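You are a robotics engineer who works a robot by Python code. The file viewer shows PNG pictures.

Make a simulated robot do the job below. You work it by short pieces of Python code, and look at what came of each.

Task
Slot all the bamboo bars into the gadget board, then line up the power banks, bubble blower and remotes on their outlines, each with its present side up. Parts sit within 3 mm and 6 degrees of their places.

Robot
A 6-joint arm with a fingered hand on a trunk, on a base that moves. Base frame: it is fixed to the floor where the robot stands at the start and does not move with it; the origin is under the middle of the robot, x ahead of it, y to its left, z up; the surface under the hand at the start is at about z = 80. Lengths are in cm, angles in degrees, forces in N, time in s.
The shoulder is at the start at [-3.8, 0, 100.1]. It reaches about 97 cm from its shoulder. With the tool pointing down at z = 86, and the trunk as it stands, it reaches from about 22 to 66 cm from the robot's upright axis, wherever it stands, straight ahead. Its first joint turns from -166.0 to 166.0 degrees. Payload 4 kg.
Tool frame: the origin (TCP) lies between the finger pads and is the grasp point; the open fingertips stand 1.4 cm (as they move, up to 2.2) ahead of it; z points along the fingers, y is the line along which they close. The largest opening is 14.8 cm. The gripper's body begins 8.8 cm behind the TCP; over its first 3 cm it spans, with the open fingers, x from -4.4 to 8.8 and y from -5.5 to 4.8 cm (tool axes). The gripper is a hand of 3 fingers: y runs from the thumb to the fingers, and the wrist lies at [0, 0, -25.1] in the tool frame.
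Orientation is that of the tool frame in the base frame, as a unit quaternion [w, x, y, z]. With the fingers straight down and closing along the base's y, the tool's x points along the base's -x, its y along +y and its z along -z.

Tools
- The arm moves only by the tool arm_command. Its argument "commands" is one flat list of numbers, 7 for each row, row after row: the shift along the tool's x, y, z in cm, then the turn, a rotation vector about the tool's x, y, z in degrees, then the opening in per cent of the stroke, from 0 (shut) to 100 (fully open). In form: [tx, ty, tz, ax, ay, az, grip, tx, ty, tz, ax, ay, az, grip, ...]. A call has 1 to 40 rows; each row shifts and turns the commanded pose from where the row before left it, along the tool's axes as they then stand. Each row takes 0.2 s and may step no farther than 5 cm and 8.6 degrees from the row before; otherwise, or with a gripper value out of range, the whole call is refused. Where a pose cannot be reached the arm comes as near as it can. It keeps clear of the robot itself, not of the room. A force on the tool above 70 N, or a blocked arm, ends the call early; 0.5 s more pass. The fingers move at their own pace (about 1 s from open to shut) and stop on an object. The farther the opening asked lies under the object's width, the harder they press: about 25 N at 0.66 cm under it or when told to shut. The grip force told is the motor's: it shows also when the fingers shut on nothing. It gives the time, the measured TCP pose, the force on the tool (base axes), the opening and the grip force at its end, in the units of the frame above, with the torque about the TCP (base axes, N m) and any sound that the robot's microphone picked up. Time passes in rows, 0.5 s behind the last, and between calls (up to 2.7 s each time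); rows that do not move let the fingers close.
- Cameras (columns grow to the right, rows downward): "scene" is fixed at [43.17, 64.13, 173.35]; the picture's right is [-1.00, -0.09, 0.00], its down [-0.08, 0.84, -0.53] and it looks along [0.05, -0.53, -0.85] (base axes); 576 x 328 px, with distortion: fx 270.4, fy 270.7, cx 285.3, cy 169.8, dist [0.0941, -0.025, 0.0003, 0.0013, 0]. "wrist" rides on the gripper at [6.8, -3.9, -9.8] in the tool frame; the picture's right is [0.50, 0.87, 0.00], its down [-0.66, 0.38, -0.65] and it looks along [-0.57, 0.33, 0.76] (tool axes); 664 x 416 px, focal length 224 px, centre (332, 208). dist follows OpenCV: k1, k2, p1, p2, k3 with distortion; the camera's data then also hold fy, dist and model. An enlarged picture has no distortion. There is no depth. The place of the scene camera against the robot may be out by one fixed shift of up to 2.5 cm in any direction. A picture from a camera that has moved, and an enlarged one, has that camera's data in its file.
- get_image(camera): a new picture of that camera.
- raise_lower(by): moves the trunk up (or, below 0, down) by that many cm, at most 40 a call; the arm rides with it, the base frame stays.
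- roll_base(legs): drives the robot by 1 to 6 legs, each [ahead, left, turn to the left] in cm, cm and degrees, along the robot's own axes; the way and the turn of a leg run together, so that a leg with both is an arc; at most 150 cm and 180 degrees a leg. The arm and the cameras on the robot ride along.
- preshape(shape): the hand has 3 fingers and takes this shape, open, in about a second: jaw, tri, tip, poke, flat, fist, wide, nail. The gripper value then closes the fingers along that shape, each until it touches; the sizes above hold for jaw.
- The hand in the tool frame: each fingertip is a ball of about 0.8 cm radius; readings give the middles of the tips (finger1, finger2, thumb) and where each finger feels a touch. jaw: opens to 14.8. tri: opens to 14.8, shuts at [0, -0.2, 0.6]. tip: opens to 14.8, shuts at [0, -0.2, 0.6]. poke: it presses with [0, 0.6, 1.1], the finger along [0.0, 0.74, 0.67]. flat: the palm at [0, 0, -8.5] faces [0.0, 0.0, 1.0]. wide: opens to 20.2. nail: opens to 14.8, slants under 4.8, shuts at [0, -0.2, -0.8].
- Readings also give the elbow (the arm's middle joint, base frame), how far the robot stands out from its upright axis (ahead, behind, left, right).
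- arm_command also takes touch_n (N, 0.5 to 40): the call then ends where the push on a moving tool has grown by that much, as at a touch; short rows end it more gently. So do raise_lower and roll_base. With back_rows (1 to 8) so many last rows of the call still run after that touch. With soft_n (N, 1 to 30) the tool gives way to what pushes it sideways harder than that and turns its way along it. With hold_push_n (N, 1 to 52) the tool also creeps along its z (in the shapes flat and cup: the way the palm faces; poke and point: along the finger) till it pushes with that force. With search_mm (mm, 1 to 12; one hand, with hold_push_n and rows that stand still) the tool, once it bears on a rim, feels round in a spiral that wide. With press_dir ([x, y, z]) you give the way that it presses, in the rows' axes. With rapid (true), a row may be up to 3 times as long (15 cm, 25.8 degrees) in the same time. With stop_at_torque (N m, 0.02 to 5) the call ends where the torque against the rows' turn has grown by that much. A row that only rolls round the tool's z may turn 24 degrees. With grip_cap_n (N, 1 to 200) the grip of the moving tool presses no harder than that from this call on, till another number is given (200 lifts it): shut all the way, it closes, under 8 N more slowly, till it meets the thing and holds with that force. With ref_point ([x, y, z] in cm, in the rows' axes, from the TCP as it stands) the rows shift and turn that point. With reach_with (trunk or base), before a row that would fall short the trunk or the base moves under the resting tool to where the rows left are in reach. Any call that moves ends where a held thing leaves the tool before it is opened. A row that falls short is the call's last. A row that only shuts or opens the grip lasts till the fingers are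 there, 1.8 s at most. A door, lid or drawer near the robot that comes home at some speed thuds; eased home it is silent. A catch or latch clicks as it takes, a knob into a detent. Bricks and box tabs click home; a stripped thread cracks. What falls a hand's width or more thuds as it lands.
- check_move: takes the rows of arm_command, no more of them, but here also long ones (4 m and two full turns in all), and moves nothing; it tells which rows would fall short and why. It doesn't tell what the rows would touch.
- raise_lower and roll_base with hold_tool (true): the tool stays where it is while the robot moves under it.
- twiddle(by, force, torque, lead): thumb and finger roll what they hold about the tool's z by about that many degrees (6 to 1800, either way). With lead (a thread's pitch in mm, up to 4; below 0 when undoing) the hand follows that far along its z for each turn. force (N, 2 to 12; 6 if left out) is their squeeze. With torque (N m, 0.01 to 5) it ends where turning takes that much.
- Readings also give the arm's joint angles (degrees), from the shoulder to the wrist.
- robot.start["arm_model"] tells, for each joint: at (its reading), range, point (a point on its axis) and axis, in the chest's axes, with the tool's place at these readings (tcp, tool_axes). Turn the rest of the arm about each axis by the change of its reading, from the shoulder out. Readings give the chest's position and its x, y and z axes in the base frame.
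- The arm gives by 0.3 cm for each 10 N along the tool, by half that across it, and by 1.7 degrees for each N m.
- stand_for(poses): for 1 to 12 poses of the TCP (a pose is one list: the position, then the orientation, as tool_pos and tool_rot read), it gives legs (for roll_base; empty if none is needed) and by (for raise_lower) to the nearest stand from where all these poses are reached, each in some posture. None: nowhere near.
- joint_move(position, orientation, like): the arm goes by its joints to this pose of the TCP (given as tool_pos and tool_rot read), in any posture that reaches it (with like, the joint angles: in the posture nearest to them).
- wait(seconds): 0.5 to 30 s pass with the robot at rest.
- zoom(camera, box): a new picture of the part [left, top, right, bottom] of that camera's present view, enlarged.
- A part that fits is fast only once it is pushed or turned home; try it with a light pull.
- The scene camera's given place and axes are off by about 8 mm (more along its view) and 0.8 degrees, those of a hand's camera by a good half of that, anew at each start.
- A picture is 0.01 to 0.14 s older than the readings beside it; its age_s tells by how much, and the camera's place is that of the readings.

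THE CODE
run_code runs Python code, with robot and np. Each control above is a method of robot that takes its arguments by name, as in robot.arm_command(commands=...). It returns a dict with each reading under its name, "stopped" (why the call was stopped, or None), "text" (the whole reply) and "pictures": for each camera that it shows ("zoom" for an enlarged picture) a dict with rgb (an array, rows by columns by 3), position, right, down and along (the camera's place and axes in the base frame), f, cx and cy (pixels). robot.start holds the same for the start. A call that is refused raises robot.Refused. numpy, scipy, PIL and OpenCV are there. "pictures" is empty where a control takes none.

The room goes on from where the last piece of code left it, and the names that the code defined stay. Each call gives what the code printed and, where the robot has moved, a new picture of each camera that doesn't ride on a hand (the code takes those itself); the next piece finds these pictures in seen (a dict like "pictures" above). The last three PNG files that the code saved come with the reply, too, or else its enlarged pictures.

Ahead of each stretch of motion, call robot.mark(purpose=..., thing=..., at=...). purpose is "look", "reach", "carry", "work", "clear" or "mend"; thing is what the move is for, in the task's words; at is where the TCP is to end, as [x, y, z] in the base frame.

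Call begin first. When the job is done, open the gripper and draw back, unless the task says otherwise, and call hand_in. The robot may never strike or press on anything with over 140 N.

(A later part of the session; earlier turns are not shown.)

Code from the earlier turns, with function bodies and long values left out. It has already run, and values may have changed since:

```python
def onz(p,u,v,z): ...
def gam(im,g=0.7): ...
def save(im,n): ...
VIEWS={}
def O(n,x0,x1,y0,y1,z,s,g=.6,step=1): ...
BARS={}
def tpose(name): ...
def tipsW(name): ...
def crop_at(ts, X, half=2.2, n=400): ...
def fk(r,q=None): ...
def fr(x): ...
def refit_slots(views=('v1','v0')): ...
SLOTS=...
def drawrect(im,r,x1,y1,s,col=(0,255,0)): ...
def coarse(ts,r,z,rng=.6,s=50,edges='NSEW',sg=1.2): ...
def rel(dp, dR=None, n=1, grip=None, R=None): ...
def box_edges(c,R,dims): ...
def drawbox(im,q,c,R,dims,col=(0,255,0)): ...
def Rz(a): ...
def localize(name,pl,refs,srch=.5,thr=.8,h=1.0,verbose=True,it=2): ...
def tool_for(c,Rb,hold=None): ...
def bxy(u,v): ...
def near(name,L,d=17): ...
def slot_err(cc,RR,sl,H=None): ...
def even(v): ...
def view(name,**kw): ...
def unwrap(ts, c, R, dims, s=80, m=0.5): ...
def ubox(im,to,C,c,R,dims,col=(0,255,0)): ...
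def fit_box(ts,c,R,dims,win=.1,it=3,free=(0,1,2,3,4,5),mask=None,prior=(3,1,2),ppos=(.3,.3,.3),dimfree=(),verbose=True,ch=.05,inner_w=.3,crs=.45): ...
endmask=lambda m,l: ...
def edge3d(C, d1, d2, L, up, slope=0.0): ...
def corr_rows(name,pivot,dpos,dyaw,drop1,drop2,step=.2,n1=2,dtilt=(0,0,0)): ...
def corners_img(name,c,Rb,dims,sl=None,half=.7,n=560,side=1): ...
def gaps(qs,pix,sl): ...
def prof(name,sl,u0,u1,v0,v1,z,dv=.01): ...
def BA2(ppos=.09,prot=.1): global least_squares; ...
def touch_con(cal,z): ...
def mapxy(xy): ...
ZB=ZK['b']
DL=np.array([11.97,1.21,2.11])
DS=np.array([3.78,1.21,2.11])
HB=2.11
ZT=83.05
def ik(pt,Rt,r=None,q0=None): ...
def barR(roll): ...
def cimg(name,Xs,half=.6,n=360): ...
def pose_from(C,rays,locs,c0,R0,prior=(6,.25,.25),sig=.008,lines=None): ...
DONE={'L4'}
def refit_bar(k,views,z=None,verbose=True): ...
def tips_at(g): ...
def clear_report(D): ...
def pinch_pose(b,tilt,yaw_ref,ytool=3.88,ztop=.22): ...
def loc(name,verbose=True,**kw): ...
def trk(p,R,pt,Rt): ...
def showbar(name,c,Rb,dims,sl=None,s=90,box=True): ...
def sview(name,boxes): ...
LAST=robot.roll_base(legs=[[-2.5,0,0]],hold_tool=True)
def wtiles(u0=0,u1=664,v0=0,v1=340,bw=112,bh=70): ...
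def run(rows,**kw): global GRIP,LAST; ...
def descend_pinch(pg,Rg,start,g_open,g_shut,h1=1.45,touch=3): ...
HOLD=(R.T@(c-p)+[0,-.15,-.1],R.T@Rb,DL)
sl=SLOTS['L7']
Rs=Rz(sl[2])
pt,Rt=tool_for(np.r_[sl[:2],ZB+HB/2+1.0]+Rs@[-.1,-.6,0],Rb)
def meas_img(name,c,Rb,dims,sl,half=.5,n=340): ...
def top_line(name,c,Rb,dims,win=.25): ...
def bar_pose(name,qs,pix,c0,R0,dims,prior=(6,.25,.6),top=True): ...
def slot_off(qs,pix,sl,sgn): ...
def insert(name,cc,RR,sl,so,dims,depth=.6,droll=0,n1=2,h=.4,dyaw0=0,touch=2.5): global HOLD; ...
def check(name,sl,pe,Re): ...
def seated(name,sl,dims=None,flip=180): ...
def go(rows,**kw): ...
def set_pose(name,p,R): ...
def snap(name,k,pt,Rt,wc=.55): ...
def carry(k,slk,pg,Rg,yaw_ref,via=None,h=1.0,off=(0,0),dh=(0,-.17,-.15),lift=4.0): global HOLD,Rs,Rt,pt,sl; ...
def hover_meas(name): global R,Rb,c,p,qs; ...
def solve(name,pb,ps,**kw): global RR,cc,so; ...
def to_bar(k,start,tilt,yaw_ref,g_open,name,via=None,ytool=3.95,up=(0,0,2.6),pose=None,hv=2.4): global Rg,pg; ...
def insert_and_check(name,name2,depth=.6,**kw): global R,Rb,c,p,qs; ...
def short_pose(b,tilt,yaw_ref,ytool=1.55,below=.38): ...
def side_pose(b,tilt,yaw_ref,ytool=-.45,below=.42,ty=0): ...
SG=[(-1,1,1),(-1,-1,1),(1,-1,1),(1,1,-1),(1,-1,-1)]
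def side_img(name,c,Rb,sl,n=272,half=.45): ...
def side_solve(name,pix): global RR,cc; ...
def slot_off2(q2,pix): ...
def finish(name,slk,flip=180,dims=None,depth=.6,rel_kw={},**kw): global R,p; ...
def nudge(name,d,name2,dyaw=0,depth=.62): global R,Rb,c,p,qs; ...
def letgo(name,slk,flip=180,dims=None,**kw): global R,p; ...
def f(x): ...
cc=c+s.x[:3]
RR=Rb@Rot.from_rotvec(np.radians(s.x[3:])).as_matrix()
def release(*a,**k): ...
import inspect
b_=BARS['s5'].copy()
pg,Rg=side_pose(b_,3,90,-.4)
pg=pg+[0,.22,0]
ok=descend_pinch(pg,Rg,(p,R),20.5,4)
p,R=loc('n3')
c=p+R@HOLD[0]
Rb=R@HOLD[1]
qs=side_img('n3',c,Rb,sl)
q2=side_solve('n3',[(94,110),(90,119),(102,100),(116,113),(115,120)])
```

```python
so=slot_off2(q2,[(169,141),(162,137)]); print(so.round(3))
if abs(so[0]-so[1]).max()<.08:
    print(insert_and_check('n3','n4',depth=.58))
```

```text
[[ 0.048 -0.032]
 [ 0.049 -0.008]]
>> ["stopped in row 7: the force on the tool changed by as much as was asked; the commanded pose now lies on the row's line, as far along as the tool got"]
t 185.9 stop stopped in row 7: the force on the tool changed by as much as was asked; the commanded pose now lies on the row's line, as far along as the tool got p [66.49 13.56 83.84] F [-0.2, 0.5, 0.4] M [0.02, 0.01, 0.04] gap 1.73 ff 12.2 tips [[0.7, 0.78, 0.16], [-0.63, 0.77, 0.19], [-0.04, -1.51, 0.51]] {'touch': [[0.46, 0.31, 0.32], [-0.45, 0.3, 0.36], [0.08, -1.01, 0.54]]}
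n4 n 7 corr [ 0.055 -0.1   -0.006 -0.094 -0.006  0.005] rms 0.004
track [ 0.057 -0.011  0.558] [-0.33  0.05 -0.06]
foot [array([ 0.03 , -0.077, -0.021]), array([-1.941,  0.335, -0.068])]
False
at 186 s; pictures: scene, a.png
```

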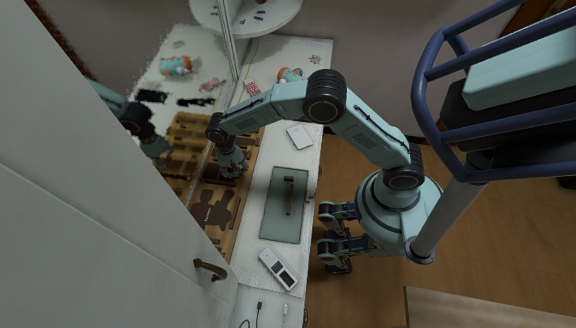

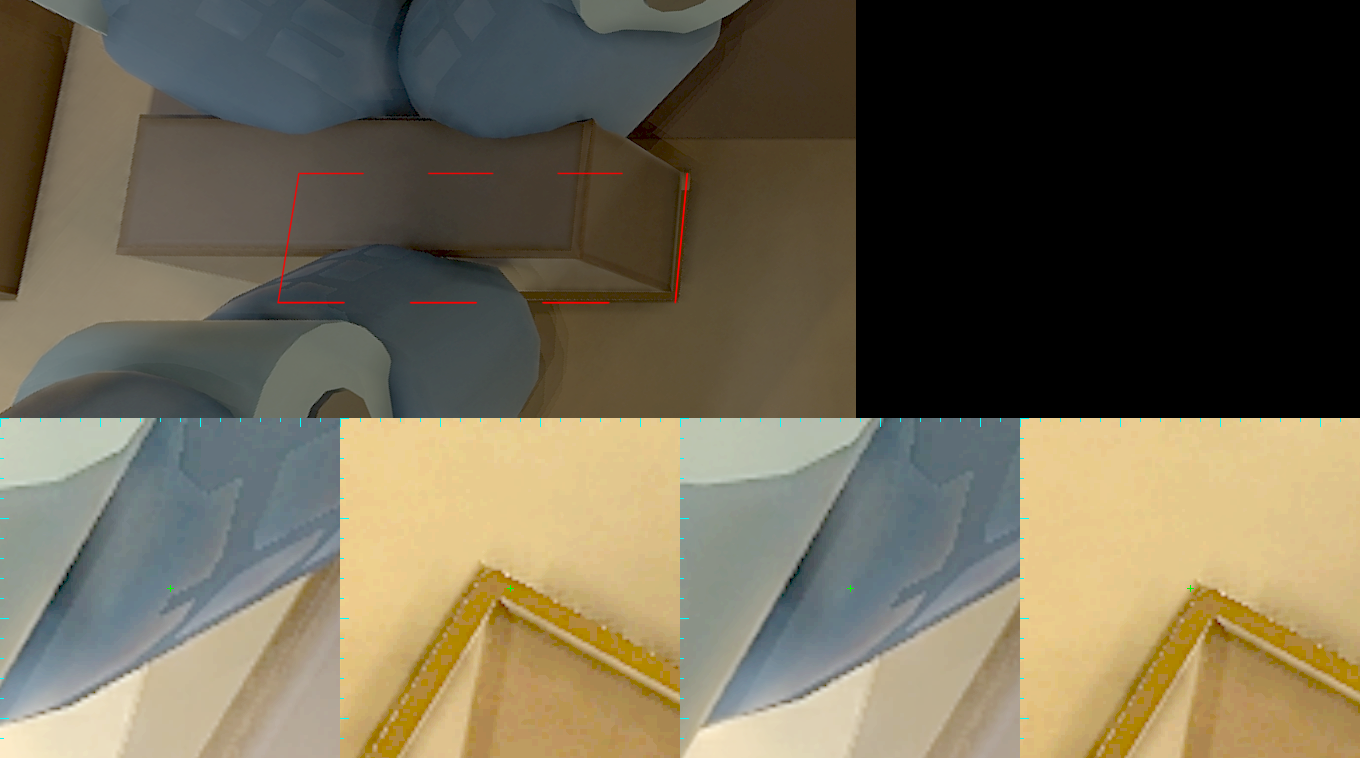

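```python
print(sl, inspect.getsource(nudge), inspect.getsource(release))
for nm,q,px in(('bar',qs[1],(158,183)),('slot',qs[1],(147,148))):
    print(nm,(Rs.T@(onz(q,px[0]+.5,px[1]+.5,ZB)-np.r_[sl[:2],ZB])).round(3))
sgn=np.sign(Rb[:,0]@Rs[:,0]); print(sgn)
qs5=side_img('n4',c,Rb,sl)
```

```text
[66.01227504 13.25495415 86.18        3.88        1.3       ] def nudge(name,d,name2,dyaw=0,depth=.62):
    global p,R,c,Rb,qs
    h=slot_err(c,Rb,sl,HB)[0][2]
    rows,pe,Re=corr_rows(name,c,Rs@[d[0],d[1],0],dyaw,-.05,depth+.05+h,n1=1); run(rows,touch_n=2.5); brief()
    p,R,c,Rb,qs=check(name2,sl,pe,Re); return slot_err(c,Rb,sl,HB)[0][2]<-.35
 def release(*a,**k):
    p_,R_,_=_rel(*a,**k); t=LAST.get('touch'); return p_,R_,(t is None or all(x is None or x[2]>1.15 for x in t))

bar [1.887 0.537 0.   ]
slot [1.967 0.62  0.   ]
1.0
at 186 s; pictures: a.png
```

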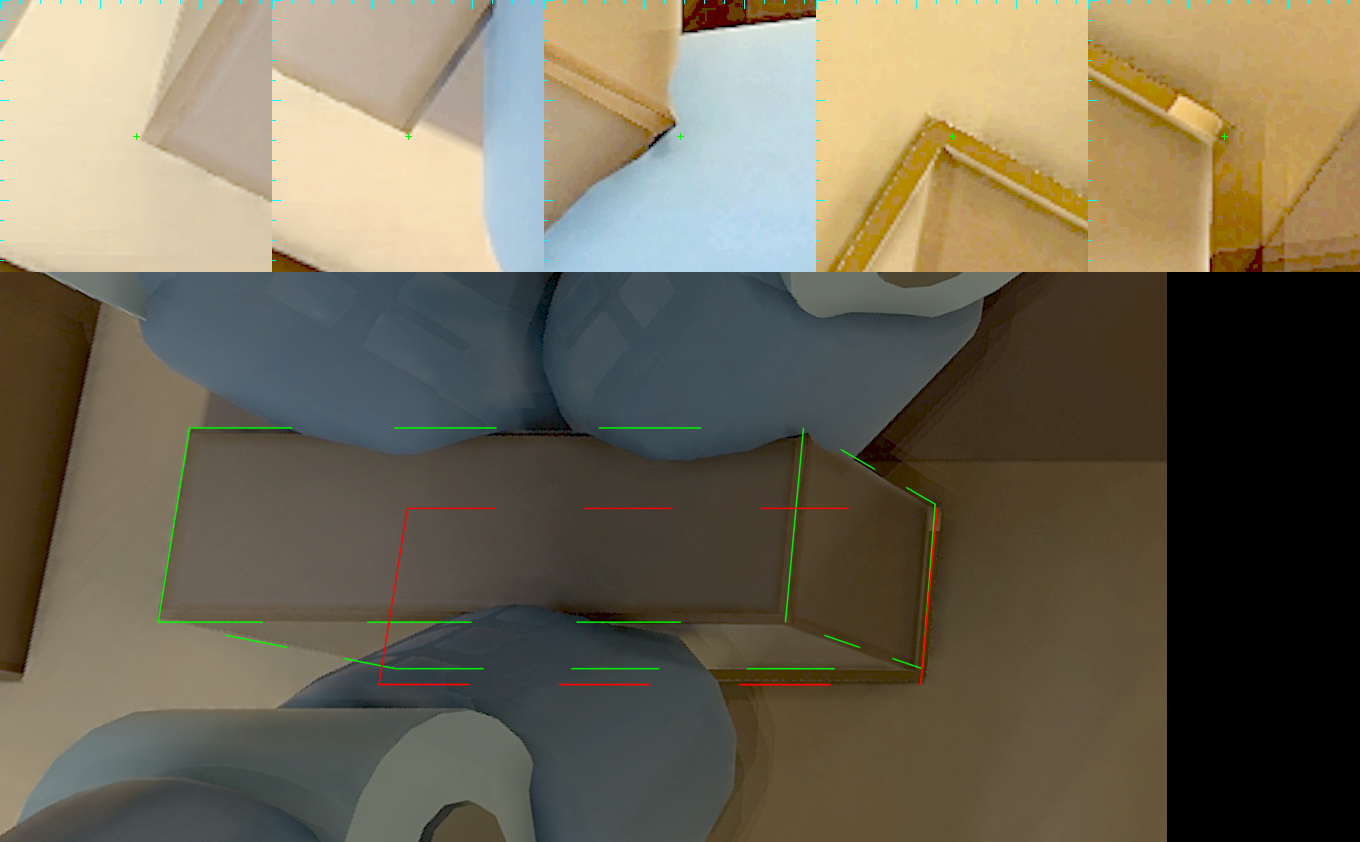

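```python
ok=nudge('n4',(.02,.05),'n5',depth=.58); print(ok)
```

```text
t 187.3 stop None p [66.51 13.58 83.33] F [0.8, 0.3, -0.4] M [-0.01, -0.01, 0.03] gap 1.73 ff 11.9 tips [[0.7, 0.78, 0.16], [-0.63, 0.77, 0.19], [-0.04, -1.51, 0.51]] {'touch': [[0.46, 0.34, 0.4], [-0.4, 0.29, 0.46], [0.0, -0.97, 0.49]]}
n5 n 7 corr [ 0.026 -0.098  0.029 -0.09   0.062  0.094] rms 0.006
track [ 0.043 -0.002  0.076] [-0.   -0.03 -0.02]
foot [array([ 0.05 , -0.071, -0.504]), array([-1.971,  0.336, -0.086])]
True
at 187 s; pictures: scene, a.png
```

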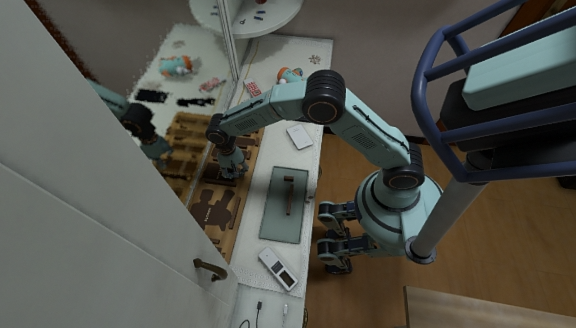

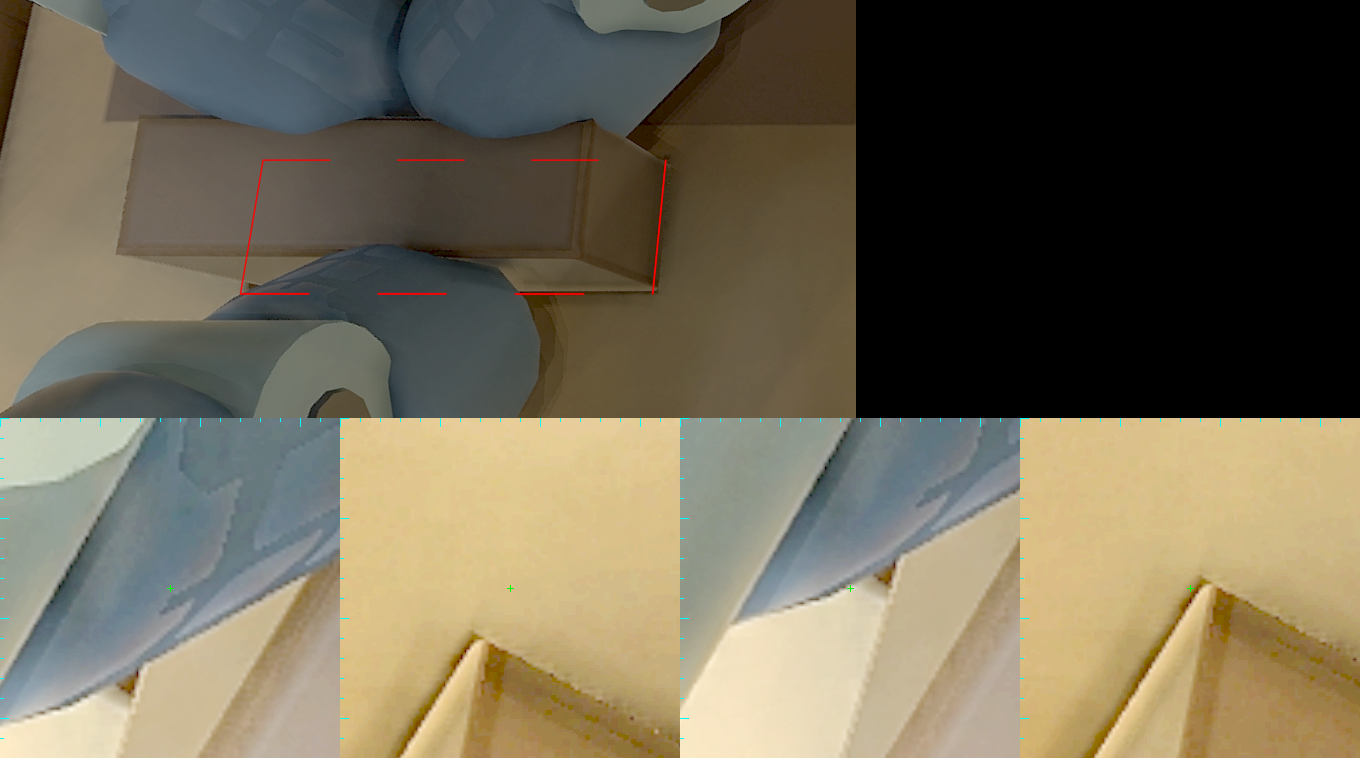

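```python
free=letgo('n6','S4',flip=0,dims=DS,g=21,back=0,side=0); print(free)
```

```text
t 189.6 stop None p [66.51 13.6  83.53] F [-0.2, 0.8, 2.8] M [-0.08, -0.04, -0.01] gap 4.27 ff 0.0 tips [[2.5, 1.4, 0.55], [-2.61, 1.46, 0.54], [0.04, -2.95, 0.62]] {'touch': [None, [-2.18, 1.76, 1.53], None]}
True
at 190 s; pictures: scene, k.png
```

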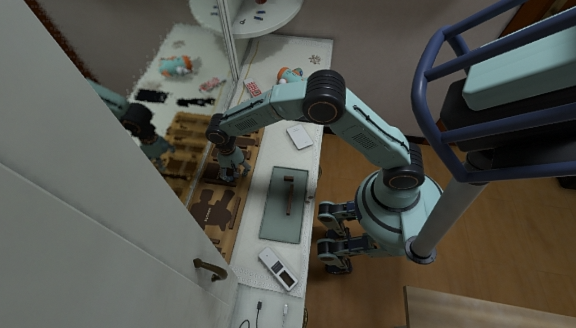

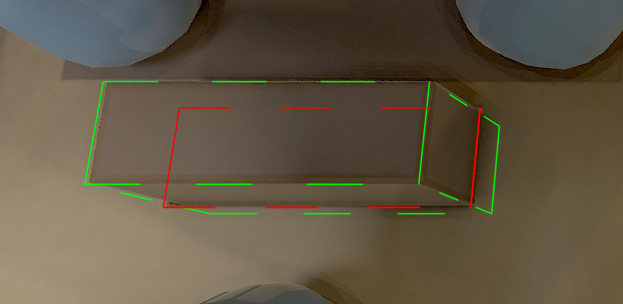

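```python
p,R,ok=to_bar('D',(p,R),10,90,72,'o1'); print(ok,pg)
im=O('o1',38,51,10,33,ZT,45); drawrect(im,BARS['s2'],51,33,45);drawrect(im,BARS['D'],51,33,45); save(im,'b.png')
```

```text
t 192.6 stop None p [40.75 22.76 86.39] F [0.1, 0.1, 0.4] M [0.04, 0.0, 0.0] gap 14.56 ff 0.0 tips [[7.02, 4.06, 0.63], [-7.01, 4.07, 0.65], [-0.06, -8.14, 0.57]] {}
edges {(0, -1, 1): '13/17', (0, 1, -1): '17/17', (0, 1, 1): '12/17', (1, -1, 1): '0/4', (1, 1, -1): '3/4', (2, -1, 1): '3/4', (2, 1, -1): '4/4'}
snap [0.062 0.065 0.   ] 0.47 z read 0.0
track [-0.001  0.094  0.002] [ 0.24 -0.09  0.3 ]
True [40.89121971 22.66330109 83.94679495]
at 193 s; pictures: scene, p.png, b.png
```

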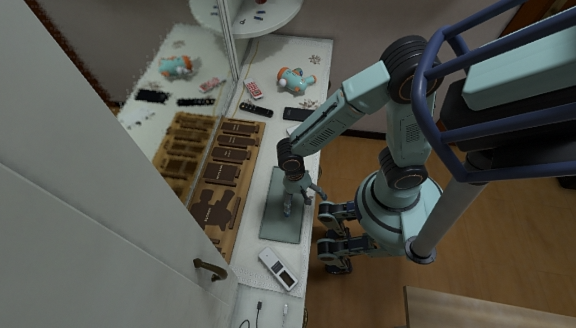

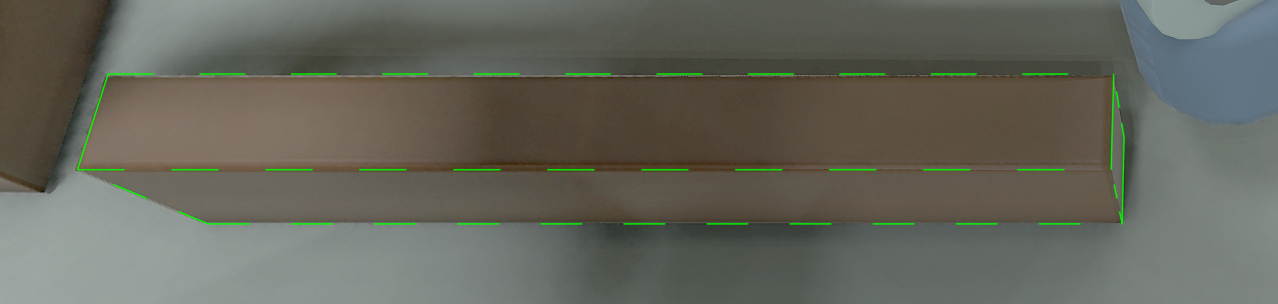

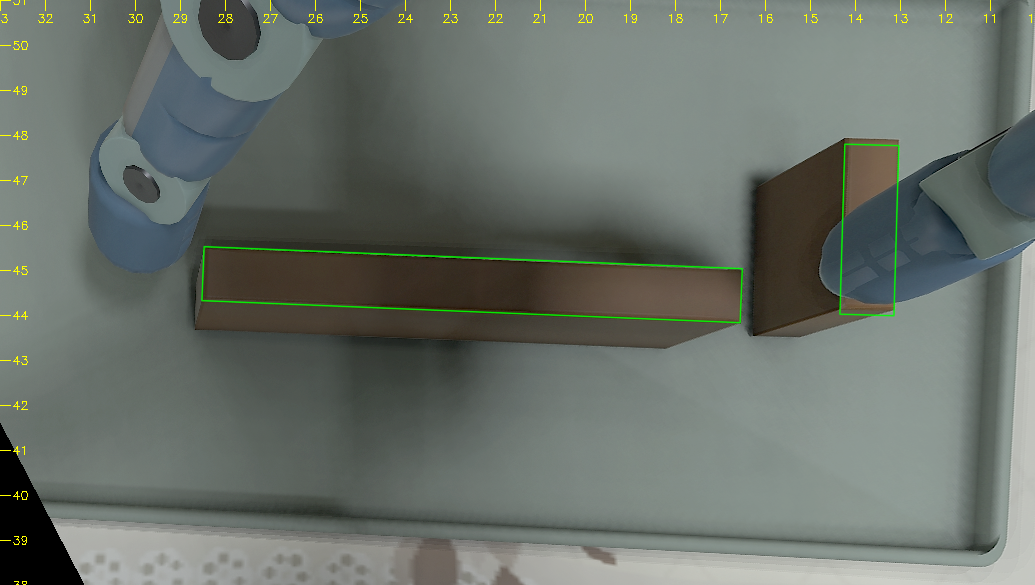

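```python
ok=descend_pinch(pg,Rg,(p,R),72,66); print(ok)
```

```text
t 195.8 stop None p [40.91 22.85 83.96] F [-0.4, -0.6, -0.8] M [0.02, 0.04, -0.02] gap 13.01 ff 0.0 tips [[6.75, 3.51, 0.52], [-6.67, 3.59, 0.54], [0.05, -7.38, 0.64]] {'touch': [[5.96, 3.56, 0.38], [-5.98, 3.6, 0.42], None]}
True
at 196 s; pictures: scene
```

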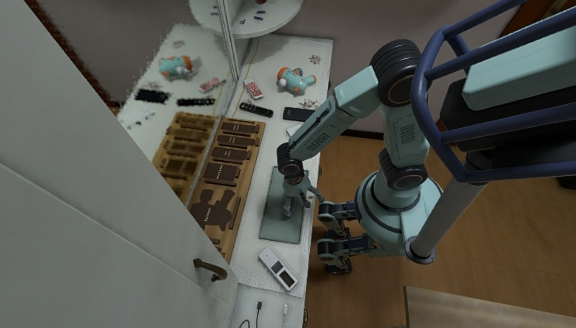

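```python
carry('D','L1',pg,Rg,180,dh=(.05,-.2,-.2),lift=4.3)
hover_meas('o2')
```

```text
t 200.3 stop None p [ 69.21 -17.77  85.59] F [-0.7, 0.6, 0.2] M [-0.01, 0.01, -0.04] gap 13.42 ff 0.0 tips [[6.61, 3.78, 0.59], [-6.54, 3.69, 0.59], [-0.01, -7.46, 0.61]] {'touch': [[6.0, 3.77, 0.37], [-5.95, 3.71, 0.45], None]}
o2 n 5 corr [-0.104  0.044 -0.105 -0.144  0.106 -0.023] rms 0.013
track [-0.326 -0.2   -0.156] [ 0.08  0.04 -0.31]
at 200 s; pictures: scene, a.png
```

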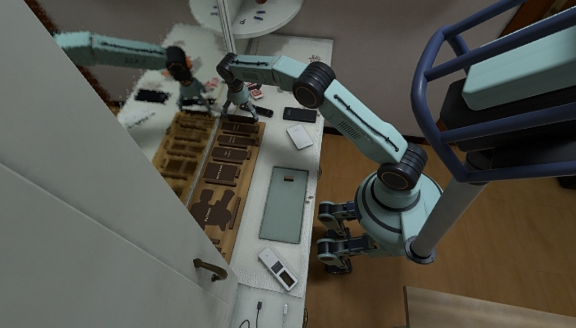

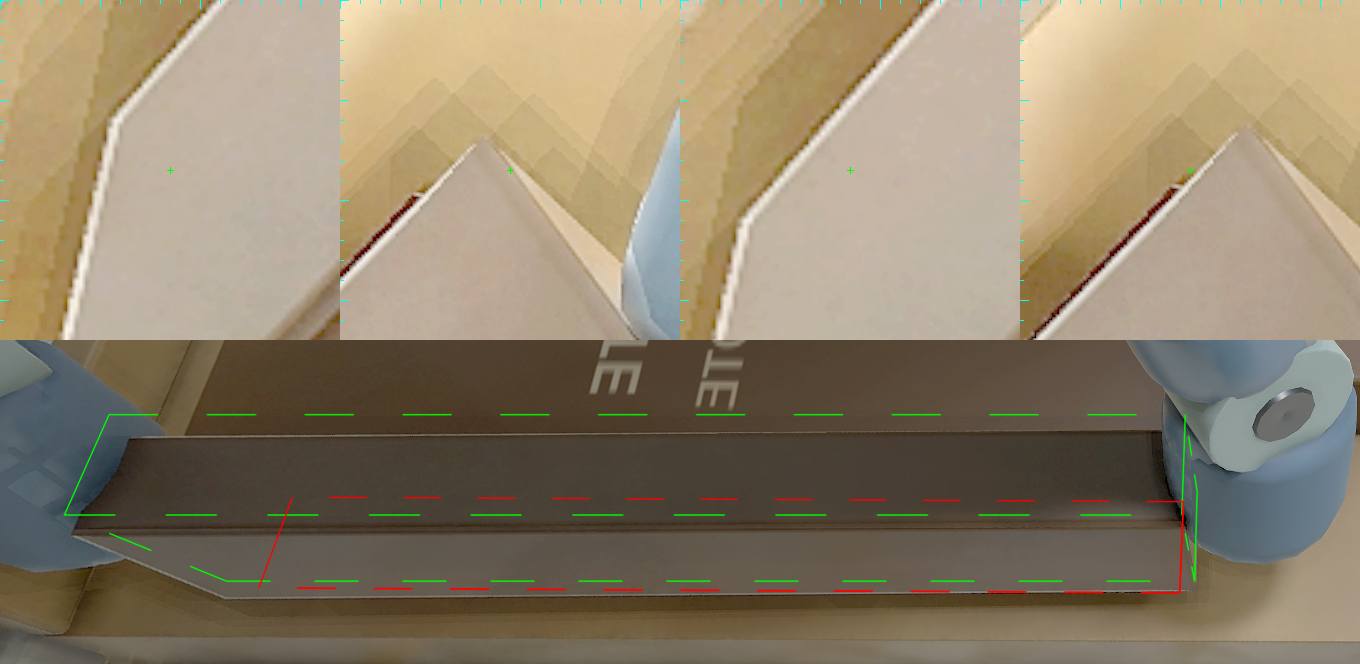

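```python
print(solve('o2',[(112,122),(143,137)],[(170,170),(152,186)]))
save(showbar('o2',cc,RR,DL,sl,s=85),'b.png')
```

```text
res 0.4 ntop 10
slot off [[0.001, 0.012], [0.071, 0.006]] in tool [0.073 3.681 1.123] foot [-0.319 -0.398  0.824] [ 0.8   0.04 -0.78]
False
at 200 s; pictures: b.png
```

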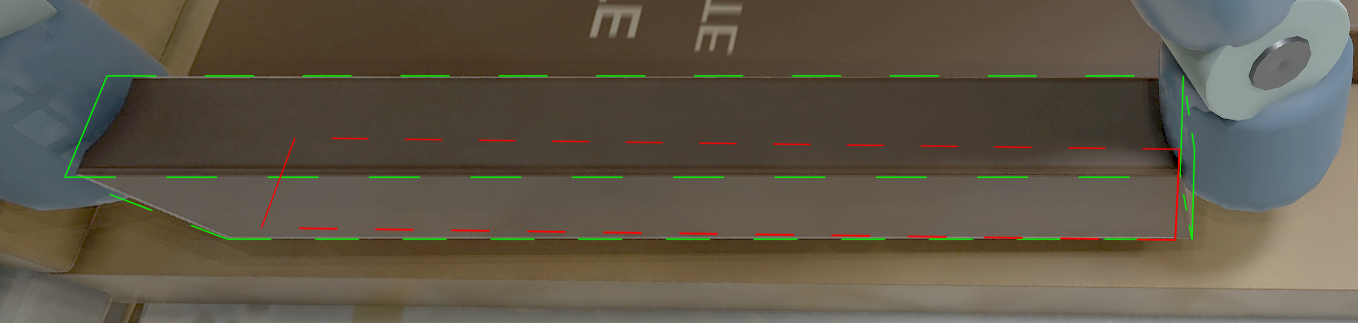

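```python
so=np.array([[.06,.008],[.06,.008]])
print(insert_and_check('o2','o3',depth=.6))
```

```text
>> ["stopped in row 7: the force on the tool changed by as much as was asked; the commanded pose now lies on the row's line, as far along as the tool got"]
t 202.1 stop stopped in row 7: the force on the tool changed by as much as was asked; the commanded pose now lies on the row's line, as far along as the tool got p [ 69.77 -17.38  84.79] F [0.4, -1.5, 1.9] M [0.07, -0.09, 0.01] gap 13.36 ff 0.1 tips [[6.46, 3.72, 0.58], [-6.56, 3.8, 0.52], [-0.01, -7.46, 0.61]] {'touch': [[6.06, 3.61, 0.39], [-6.0, 3.87, 0.42], None]}
o3 n 6 corr [-0.174 -0.046 -0.075 -0.021  0.233  0.017] rms 0.025
track [ 0.01  -0.053  0.642] [ 0.18 -0.1  -0.27]
foot [array([ 0.095, -0.035,  0.053]), array([ 0.989, -0.042, -0.272])]
False
at 202 s; pictures: scene, a.png
```

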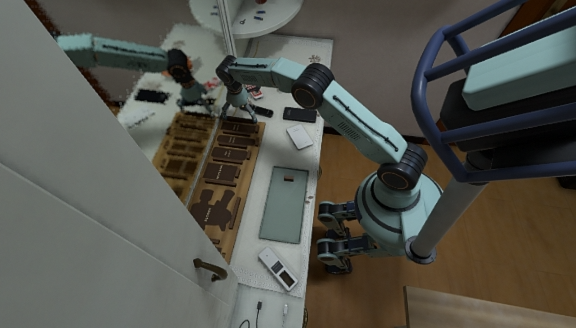

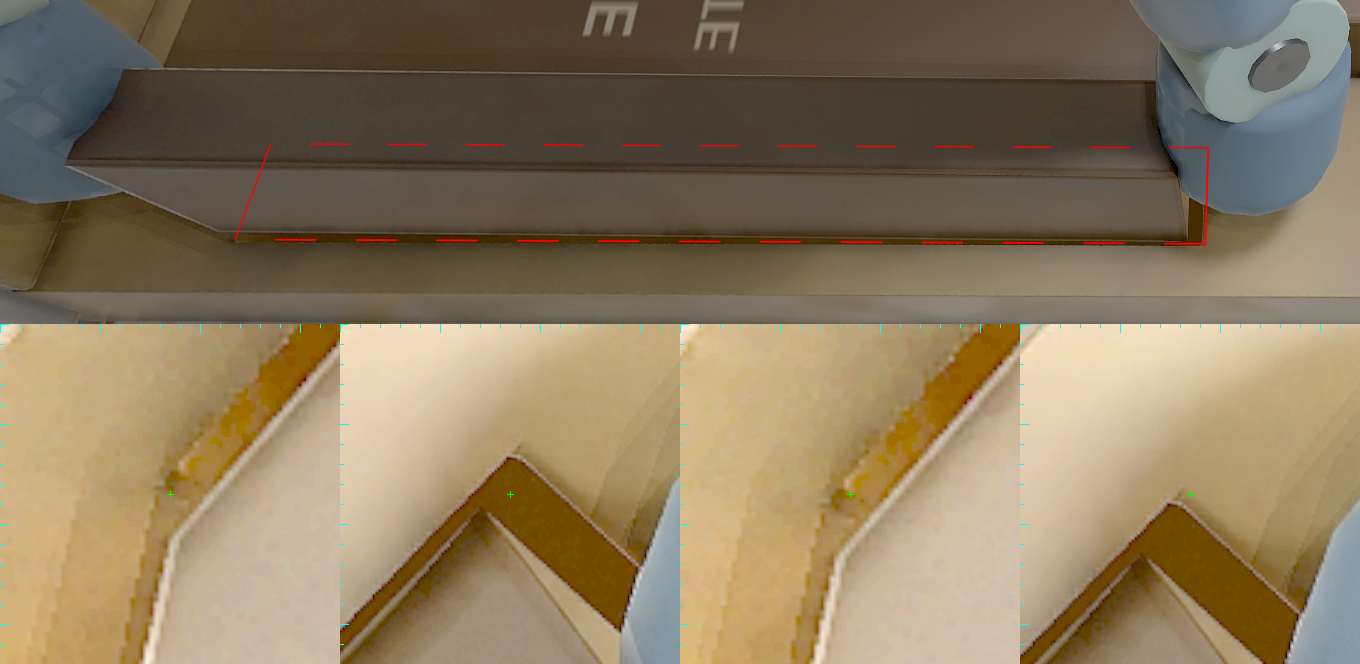

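```python
def pl(q,px,z=ZB): return (Rs.T@(onz(q,px[0]+.5,px[1]+.5,z)-np.r_[sl[:2],ZB]))[:2]
bf,bn=pl(qs[0],(171,217)),pl(qs[1],(140,186)); sf,sn=pl(qs[2],(157,171)),pl(qs[3],(154,177))
print(bf.round(3),bn.round(3),sf.round(3),sn.round(3),'len',bf[0]-bn[0],sf[0]-sn[0],sl)
```

```text
[ 6.29  -0.545] [-5.795 -0.623] [ 6.059 -0.676] [-5.983 -0.668] len 12.085048536388058 12.04186726175805 [ 69.60397561 -13.93079822  -3.82        12.06         1.3       ]
at 202 s; pictures: none, as the robot has not moved
```

```python
ok=nudge('o3',(-.145,-.01),'o4',dyaw=-.05,depth=.6); print(ok)
```

```text
t 203.6 stop None p [ 69.34 -17.36  84.12] F [0.8, -0.4, 1.6] M [0.02, 0.06, -0.01] gap 13.35 ff 0.1 tips [[6.46, 3.72, 0.58], [-6.5, 3.68, 0.61], [-0.01, -7.46, 0.61]] {'touch': [[5.96, 3.65, 0.46], [-6.0, 3.65, 0.33], None]}
o4 n 6 corr [ 0.11  -0.021 -0.046 -0.117  0.135  0.015] rms 0.011
track [0.028 0.026 0.017] [-0.05  0.19  0.04]
foot [array([-0.036, -0.019, -0.586]), array([ 0.929,  0.149, -0.279])]
True
at 204 s; pictures: scene, a.png
```

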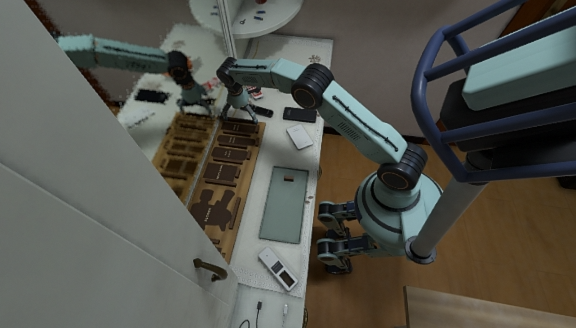

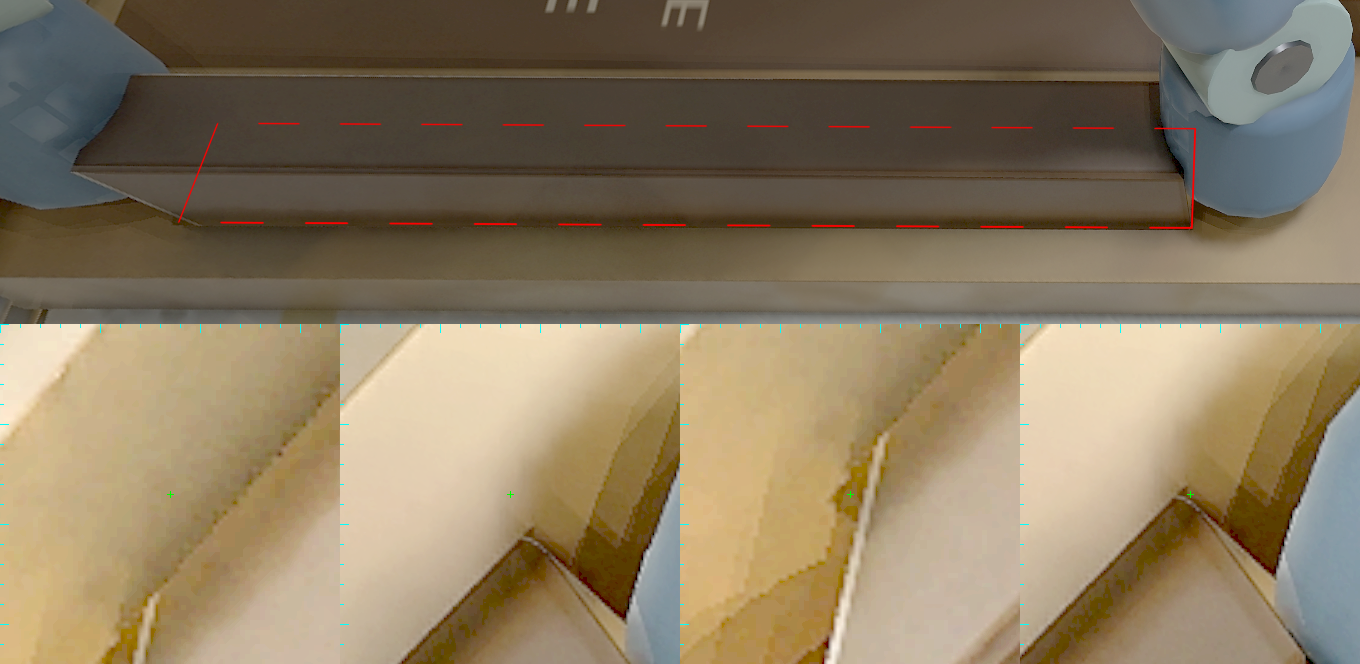

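```python
free=letgo('o5','L1'); print(free)
save(gam(VIEWS['o5']['full']['rgb'],.7),'b.png')
```

```text
t 205.1 stop None p [ 69.18 -17.79  84.02] F [-0.7, -0.4, -0.1] M [0.02, 0.01, -0.01] gap 15.17 ff 0.1 tips [[7.35, 4.31, 0.48], [-7.24, 4.35, 0.46], [-0.03, -8.57, 0.49]] {}
True
at 205 s; pictures: scene, k.png, b.png
```

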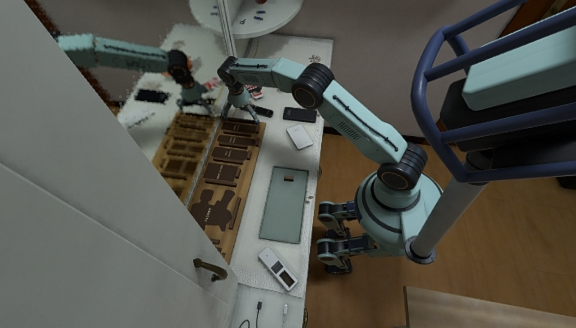

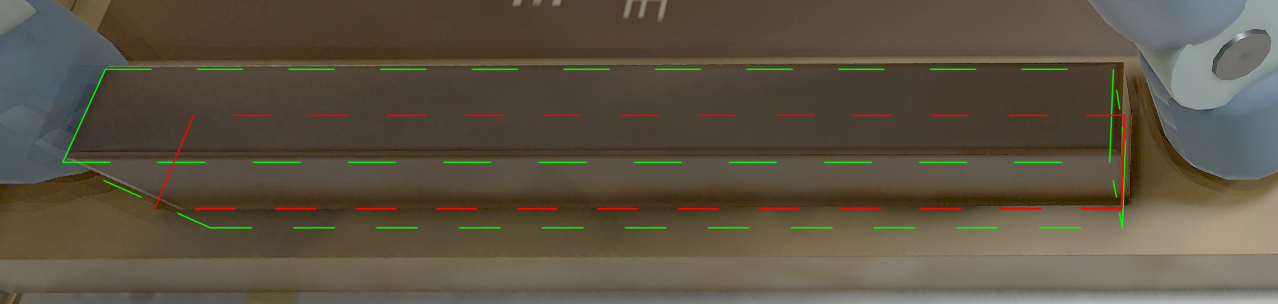

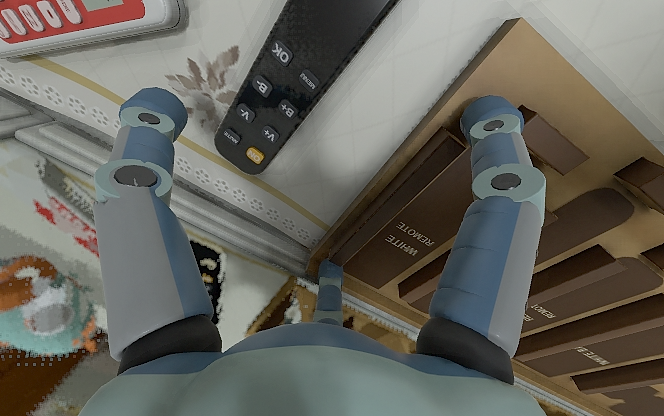

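```python
b2=refit_bar('s2',['o1']); BARS['s2'][:3]=b2; print(b2)
pose5=lambda b,t,y,yt: side_pose(b,t,y,yt,ty=-4)
pg,Rg=pose5(BARS['s2'],3,178,-.4)
H_=(Rg.T@(np.r_[b2[:2],ZT-HB/2]-pg),Rg.T@Rz(b2[2]+180)); pt_,Rt_=tool_for(np.r_[SLOTS['S5'][:2],ZB+.4],Rz(266.18),H_)
q,e=ik(pt_,Rt_,q0=[-28,45,0,56,0,64,-148]); print(q.round(1),e); _,_,pts,axs=fk(LAST,q)
nw=Rz(-3.82)[:,1]; wall=SLOTS['L7'][:2]@nw[:2]+1.33; print('dist to wall',(wall-pts@nw).round(1), pts.round(1))
if e<.1:
    p,R,ok=to_bar('s2',(p,R),3,178,20.5,'p1',ytool=-.4,pose=pose5); print(ok)
```

```text
s2 [[0.14, -0.01, 0.71]]
[46.03426289 13.66659711 -0.93165495]
[ -28.7   34.7    0.    78.    -4.5   52.7 -145.6] 6.205880254128715e-11
dist to wall [39.6 39.4 35.9 25.9 19.6  8.1  7.6] [[  6.7  16.1  83.6]
 [  9.9  16.1 100. ]
 [ 17.3  19.2 107.9]
 [ 36.6  27.8 123.8]
 [ 46.5  33.5 121.1]
 [ 63.3  43.9 108.4]
 [ 63.7  44.3 101.5]]
t 208.8 stop None p [45.83 14.04 85.41] F [0.0, -0.6, 0.2] M [-0.03, 0.01, 0.02] gap 4.06 ff 0.0 tips [[2.01, 1.08, 0.38], [-2.04, 1.19, 0.44], [0.04, -2.68, 0.48]] {}
edges {(0, -1, -1): '3/5', (0, -1, 1): '1/5', (0, 1, 1): '4/5', (1, -1, -1): '4/4', (1, -1, 1): '4/4', (1, 1, 1): '0/4', (2, -1, -1): '4/4', (2, -1, 1): '4/4', (2, 1, -1): '4/4'}
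snap [0.026 0.111 0.   ] 1.63 z read -0.12
track [-0.038  0.085 -0.053] [-0.22 -0.11  0.59]
True
at 209 s; pictures: scene, p.png
```

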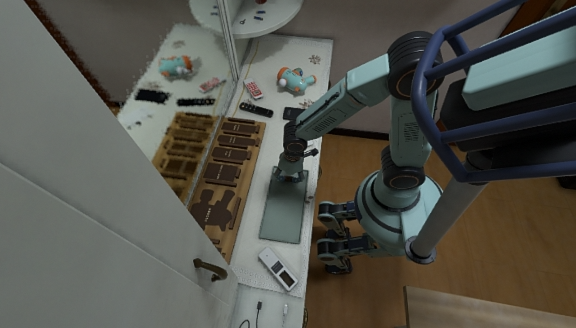

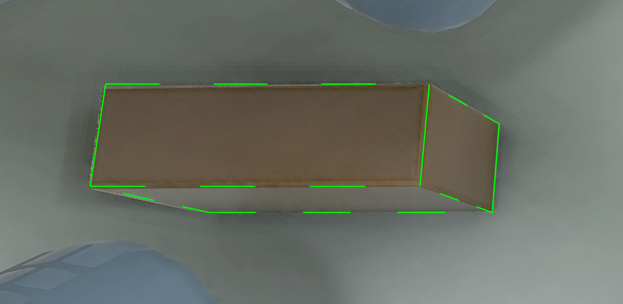

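```python
ok=descend_pinch(pg,Rg,(p,R),20.5,4); print(ok)
t=LAST.get('touch')
if ok and t and all(x is not None for x in t):
    carry('s2','S5',pg,Rg,266,dh=(-.05,0,-.1),lift=4.2)
    p,R=loc('p2'); trk(p,R,pt,Rt); c=p+R@HOLD[0]; Rb=R@HOLD[1]; qs=side_img('p2',c,Rb,sl)
```

```text
t 211.9 stop None p [45.97 13.93 82.97] F [-0.1, 1.0, 0.5] M [-0.01, -0.01, 0.02] gap 1.33 ff 11.8 tips [[0.63, 0.73, 0.38], [-0.71, 0.66, 0.28], [-0.05, -1.57, 0.61]] {'touch': [[0.34, 0.21, 0.55], [-0.47, 0.26, 0.48], [0.04, -1.18, 0.65]]}
True
t 215.9 stop None p [64.94 45.17 84.89] F [0.8, 0.0, -0.3] M [0.0, 0.02, -0.02] gap 1.32 ff 12.6 tips [[0.6, 0.65, 0.25], [-0.71, 0.66, 0.28], [-0.05, -1.57, 0.61]] {'touch': [[0.4, 0.24, 0.51], [-0.38, 0.38, 0.39], [-0.03, -1.1, 0.56]]}
p2 n 3 corr [ 0.028  0.019 -0.059 -0.009 -0.018  0.078] rms 0.004
track [ 0.229 -0.312 -0.19 ] [-0.07  0.16 -0.24]
at 216 s; pictures: scene, a.png
```

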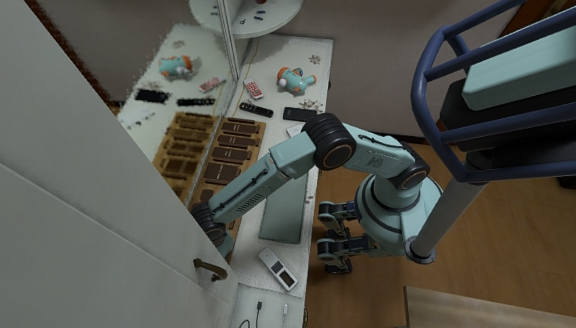

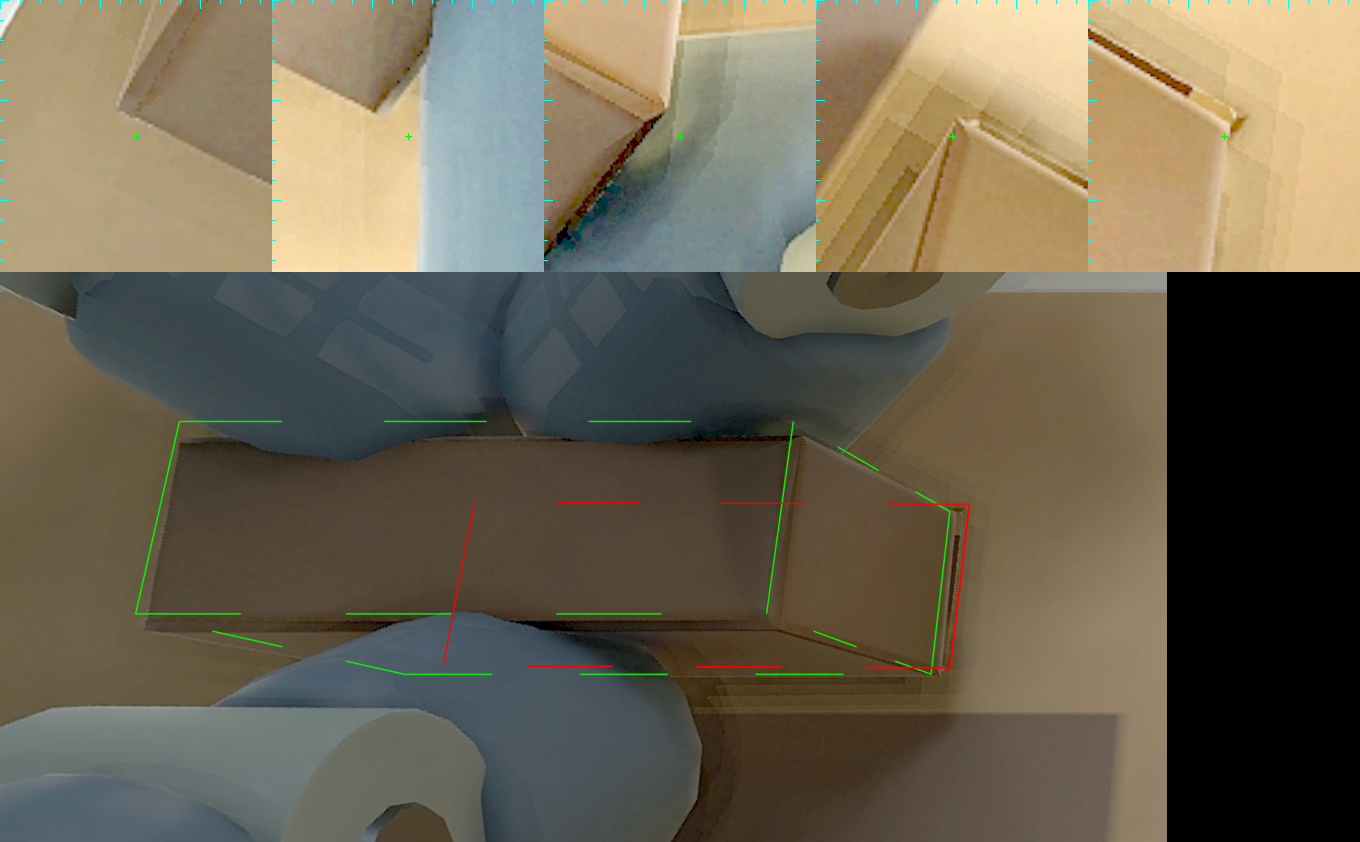

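```python
q2=side_solve('p2',[(117,106),(105,114),(123,108),(143,122),(139,130)])
```

```text
res 0.7
in tool [ 0.087 -0.446  1.069] foot [-0.383 -0.282  0.871] [ 2.24 -0.74 -0.93]
at 216 s; pictures: a.png
```

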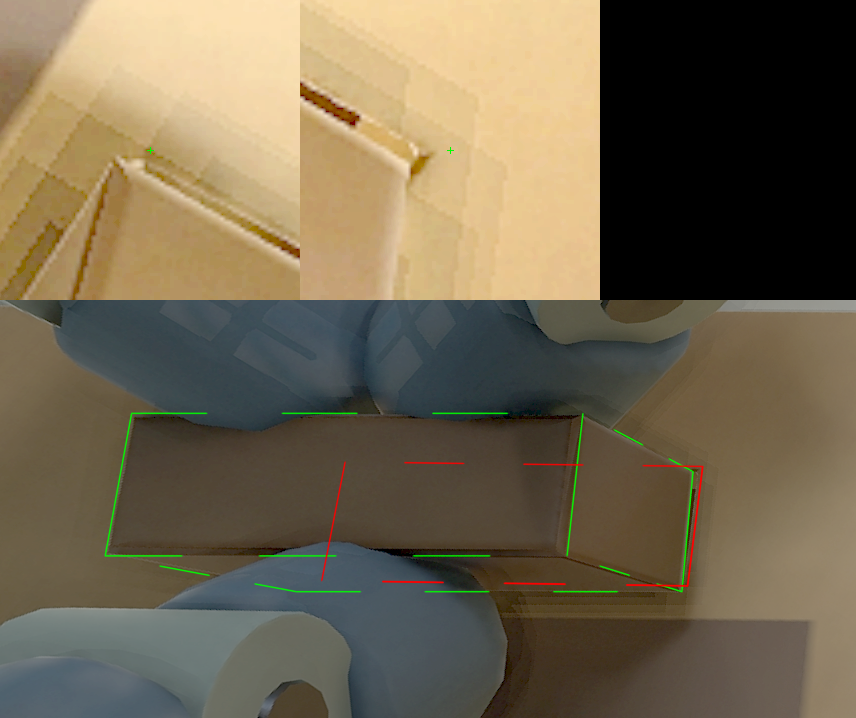

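```python
so=slot_off2(q2,[(143,161),(123,152)]); print(so.round(3))
if abs(so[0]-so[1]).max()<.08:
    print(insert_and_check('p2','p3',depth=.52,droll=-1))
```

```text
[[ 0.039  0.002]
 [ 0.045 -0.055]]
t 217.8 stop None p [64.66 45.62 83.46] F [-0.3, -0.3, 0.3] M [-0.04, -0.04, 0.03] gap 1.32 ff 12.4 tips [[0.6, 0.65, 0.25], [-0.71, 0.66, 0.28], [-0.05, -1.57, 0.61]] {'touch': [[0.37, 0.28, 0.49], [-0.45, 0.33, 0.38], [0.04, -1.12, 0.57]]}
p3 n 3 corr [ 0.052  0.106  0.05   0.055 -0.051  0.08 ] rms 0.004
track [0.016 0.079 0.085] [ 0.19 -0.27 -0.08]
foot [array([ 0.129, -0.046, -0.433]), array([ 0.982, -0.195, -0.086])]
True
at 218 s; pictures: scene, a.png
```

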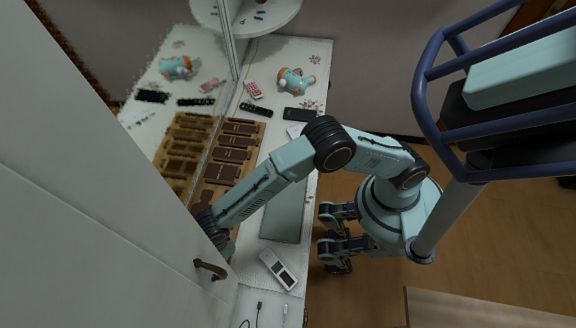

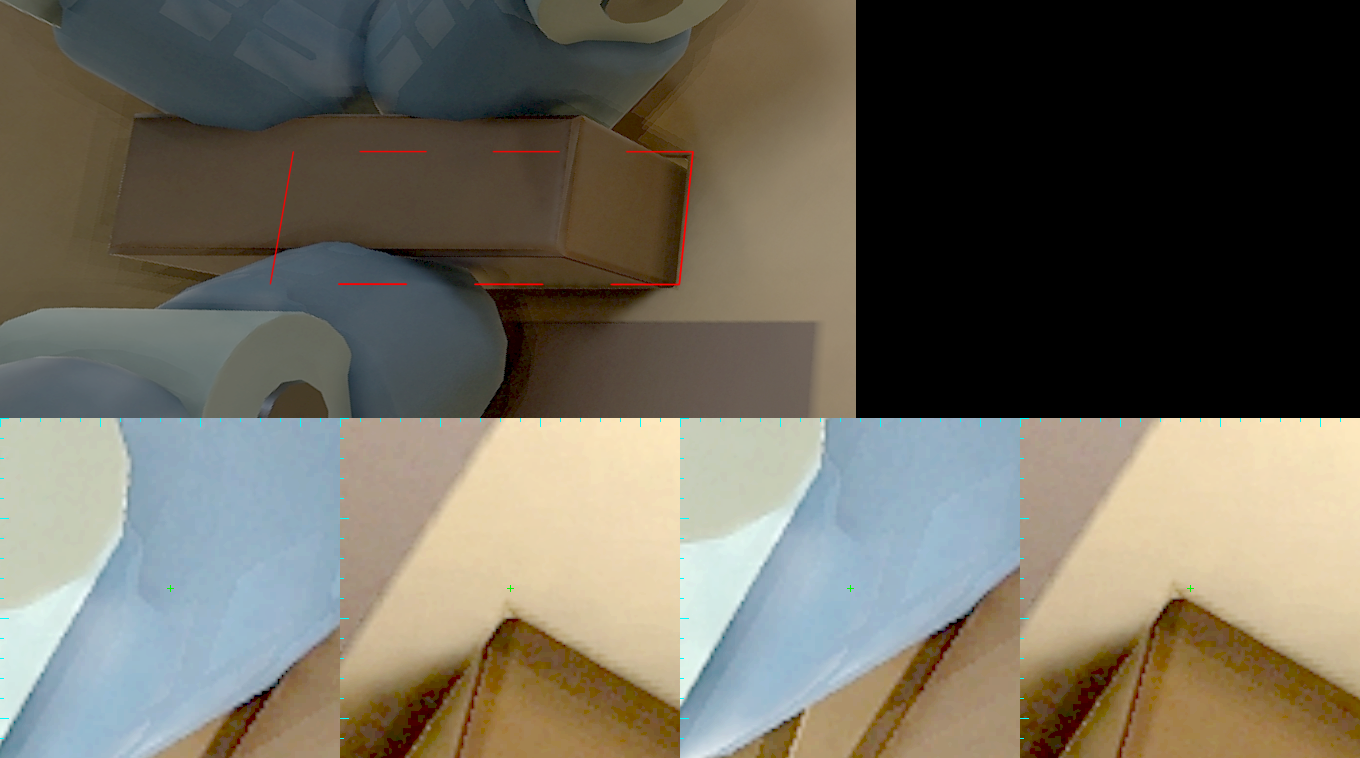

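```python
free=letgo('p4','S5',flip=180,dims=DS,g=18,back=0,side=0,up=.15); print(free,DONE)
save(gam(VIEWS['p4']['full']['rgb'],.7),'b.png')
```

```text
t 220.0 stop None p [64.61 45.71 83.63] F [-0.6, 0.4, 0.6] M [0.03, -0.03, -0.02] gap 3.56 ff 0.0 tips [[2.25, 1.33, 0.59], [-2.26, 1.27, 0.55], [0.07, -2.65, 0.58]] {}
True {'L4', 'L2', 'S5', 'L8', 'L3', 'L6', 'S4', 'S1', 'L1', 'L7', 'S2', 'L5', 'S3'}
at 220 s; pictures: scene, k.png, b.png
```

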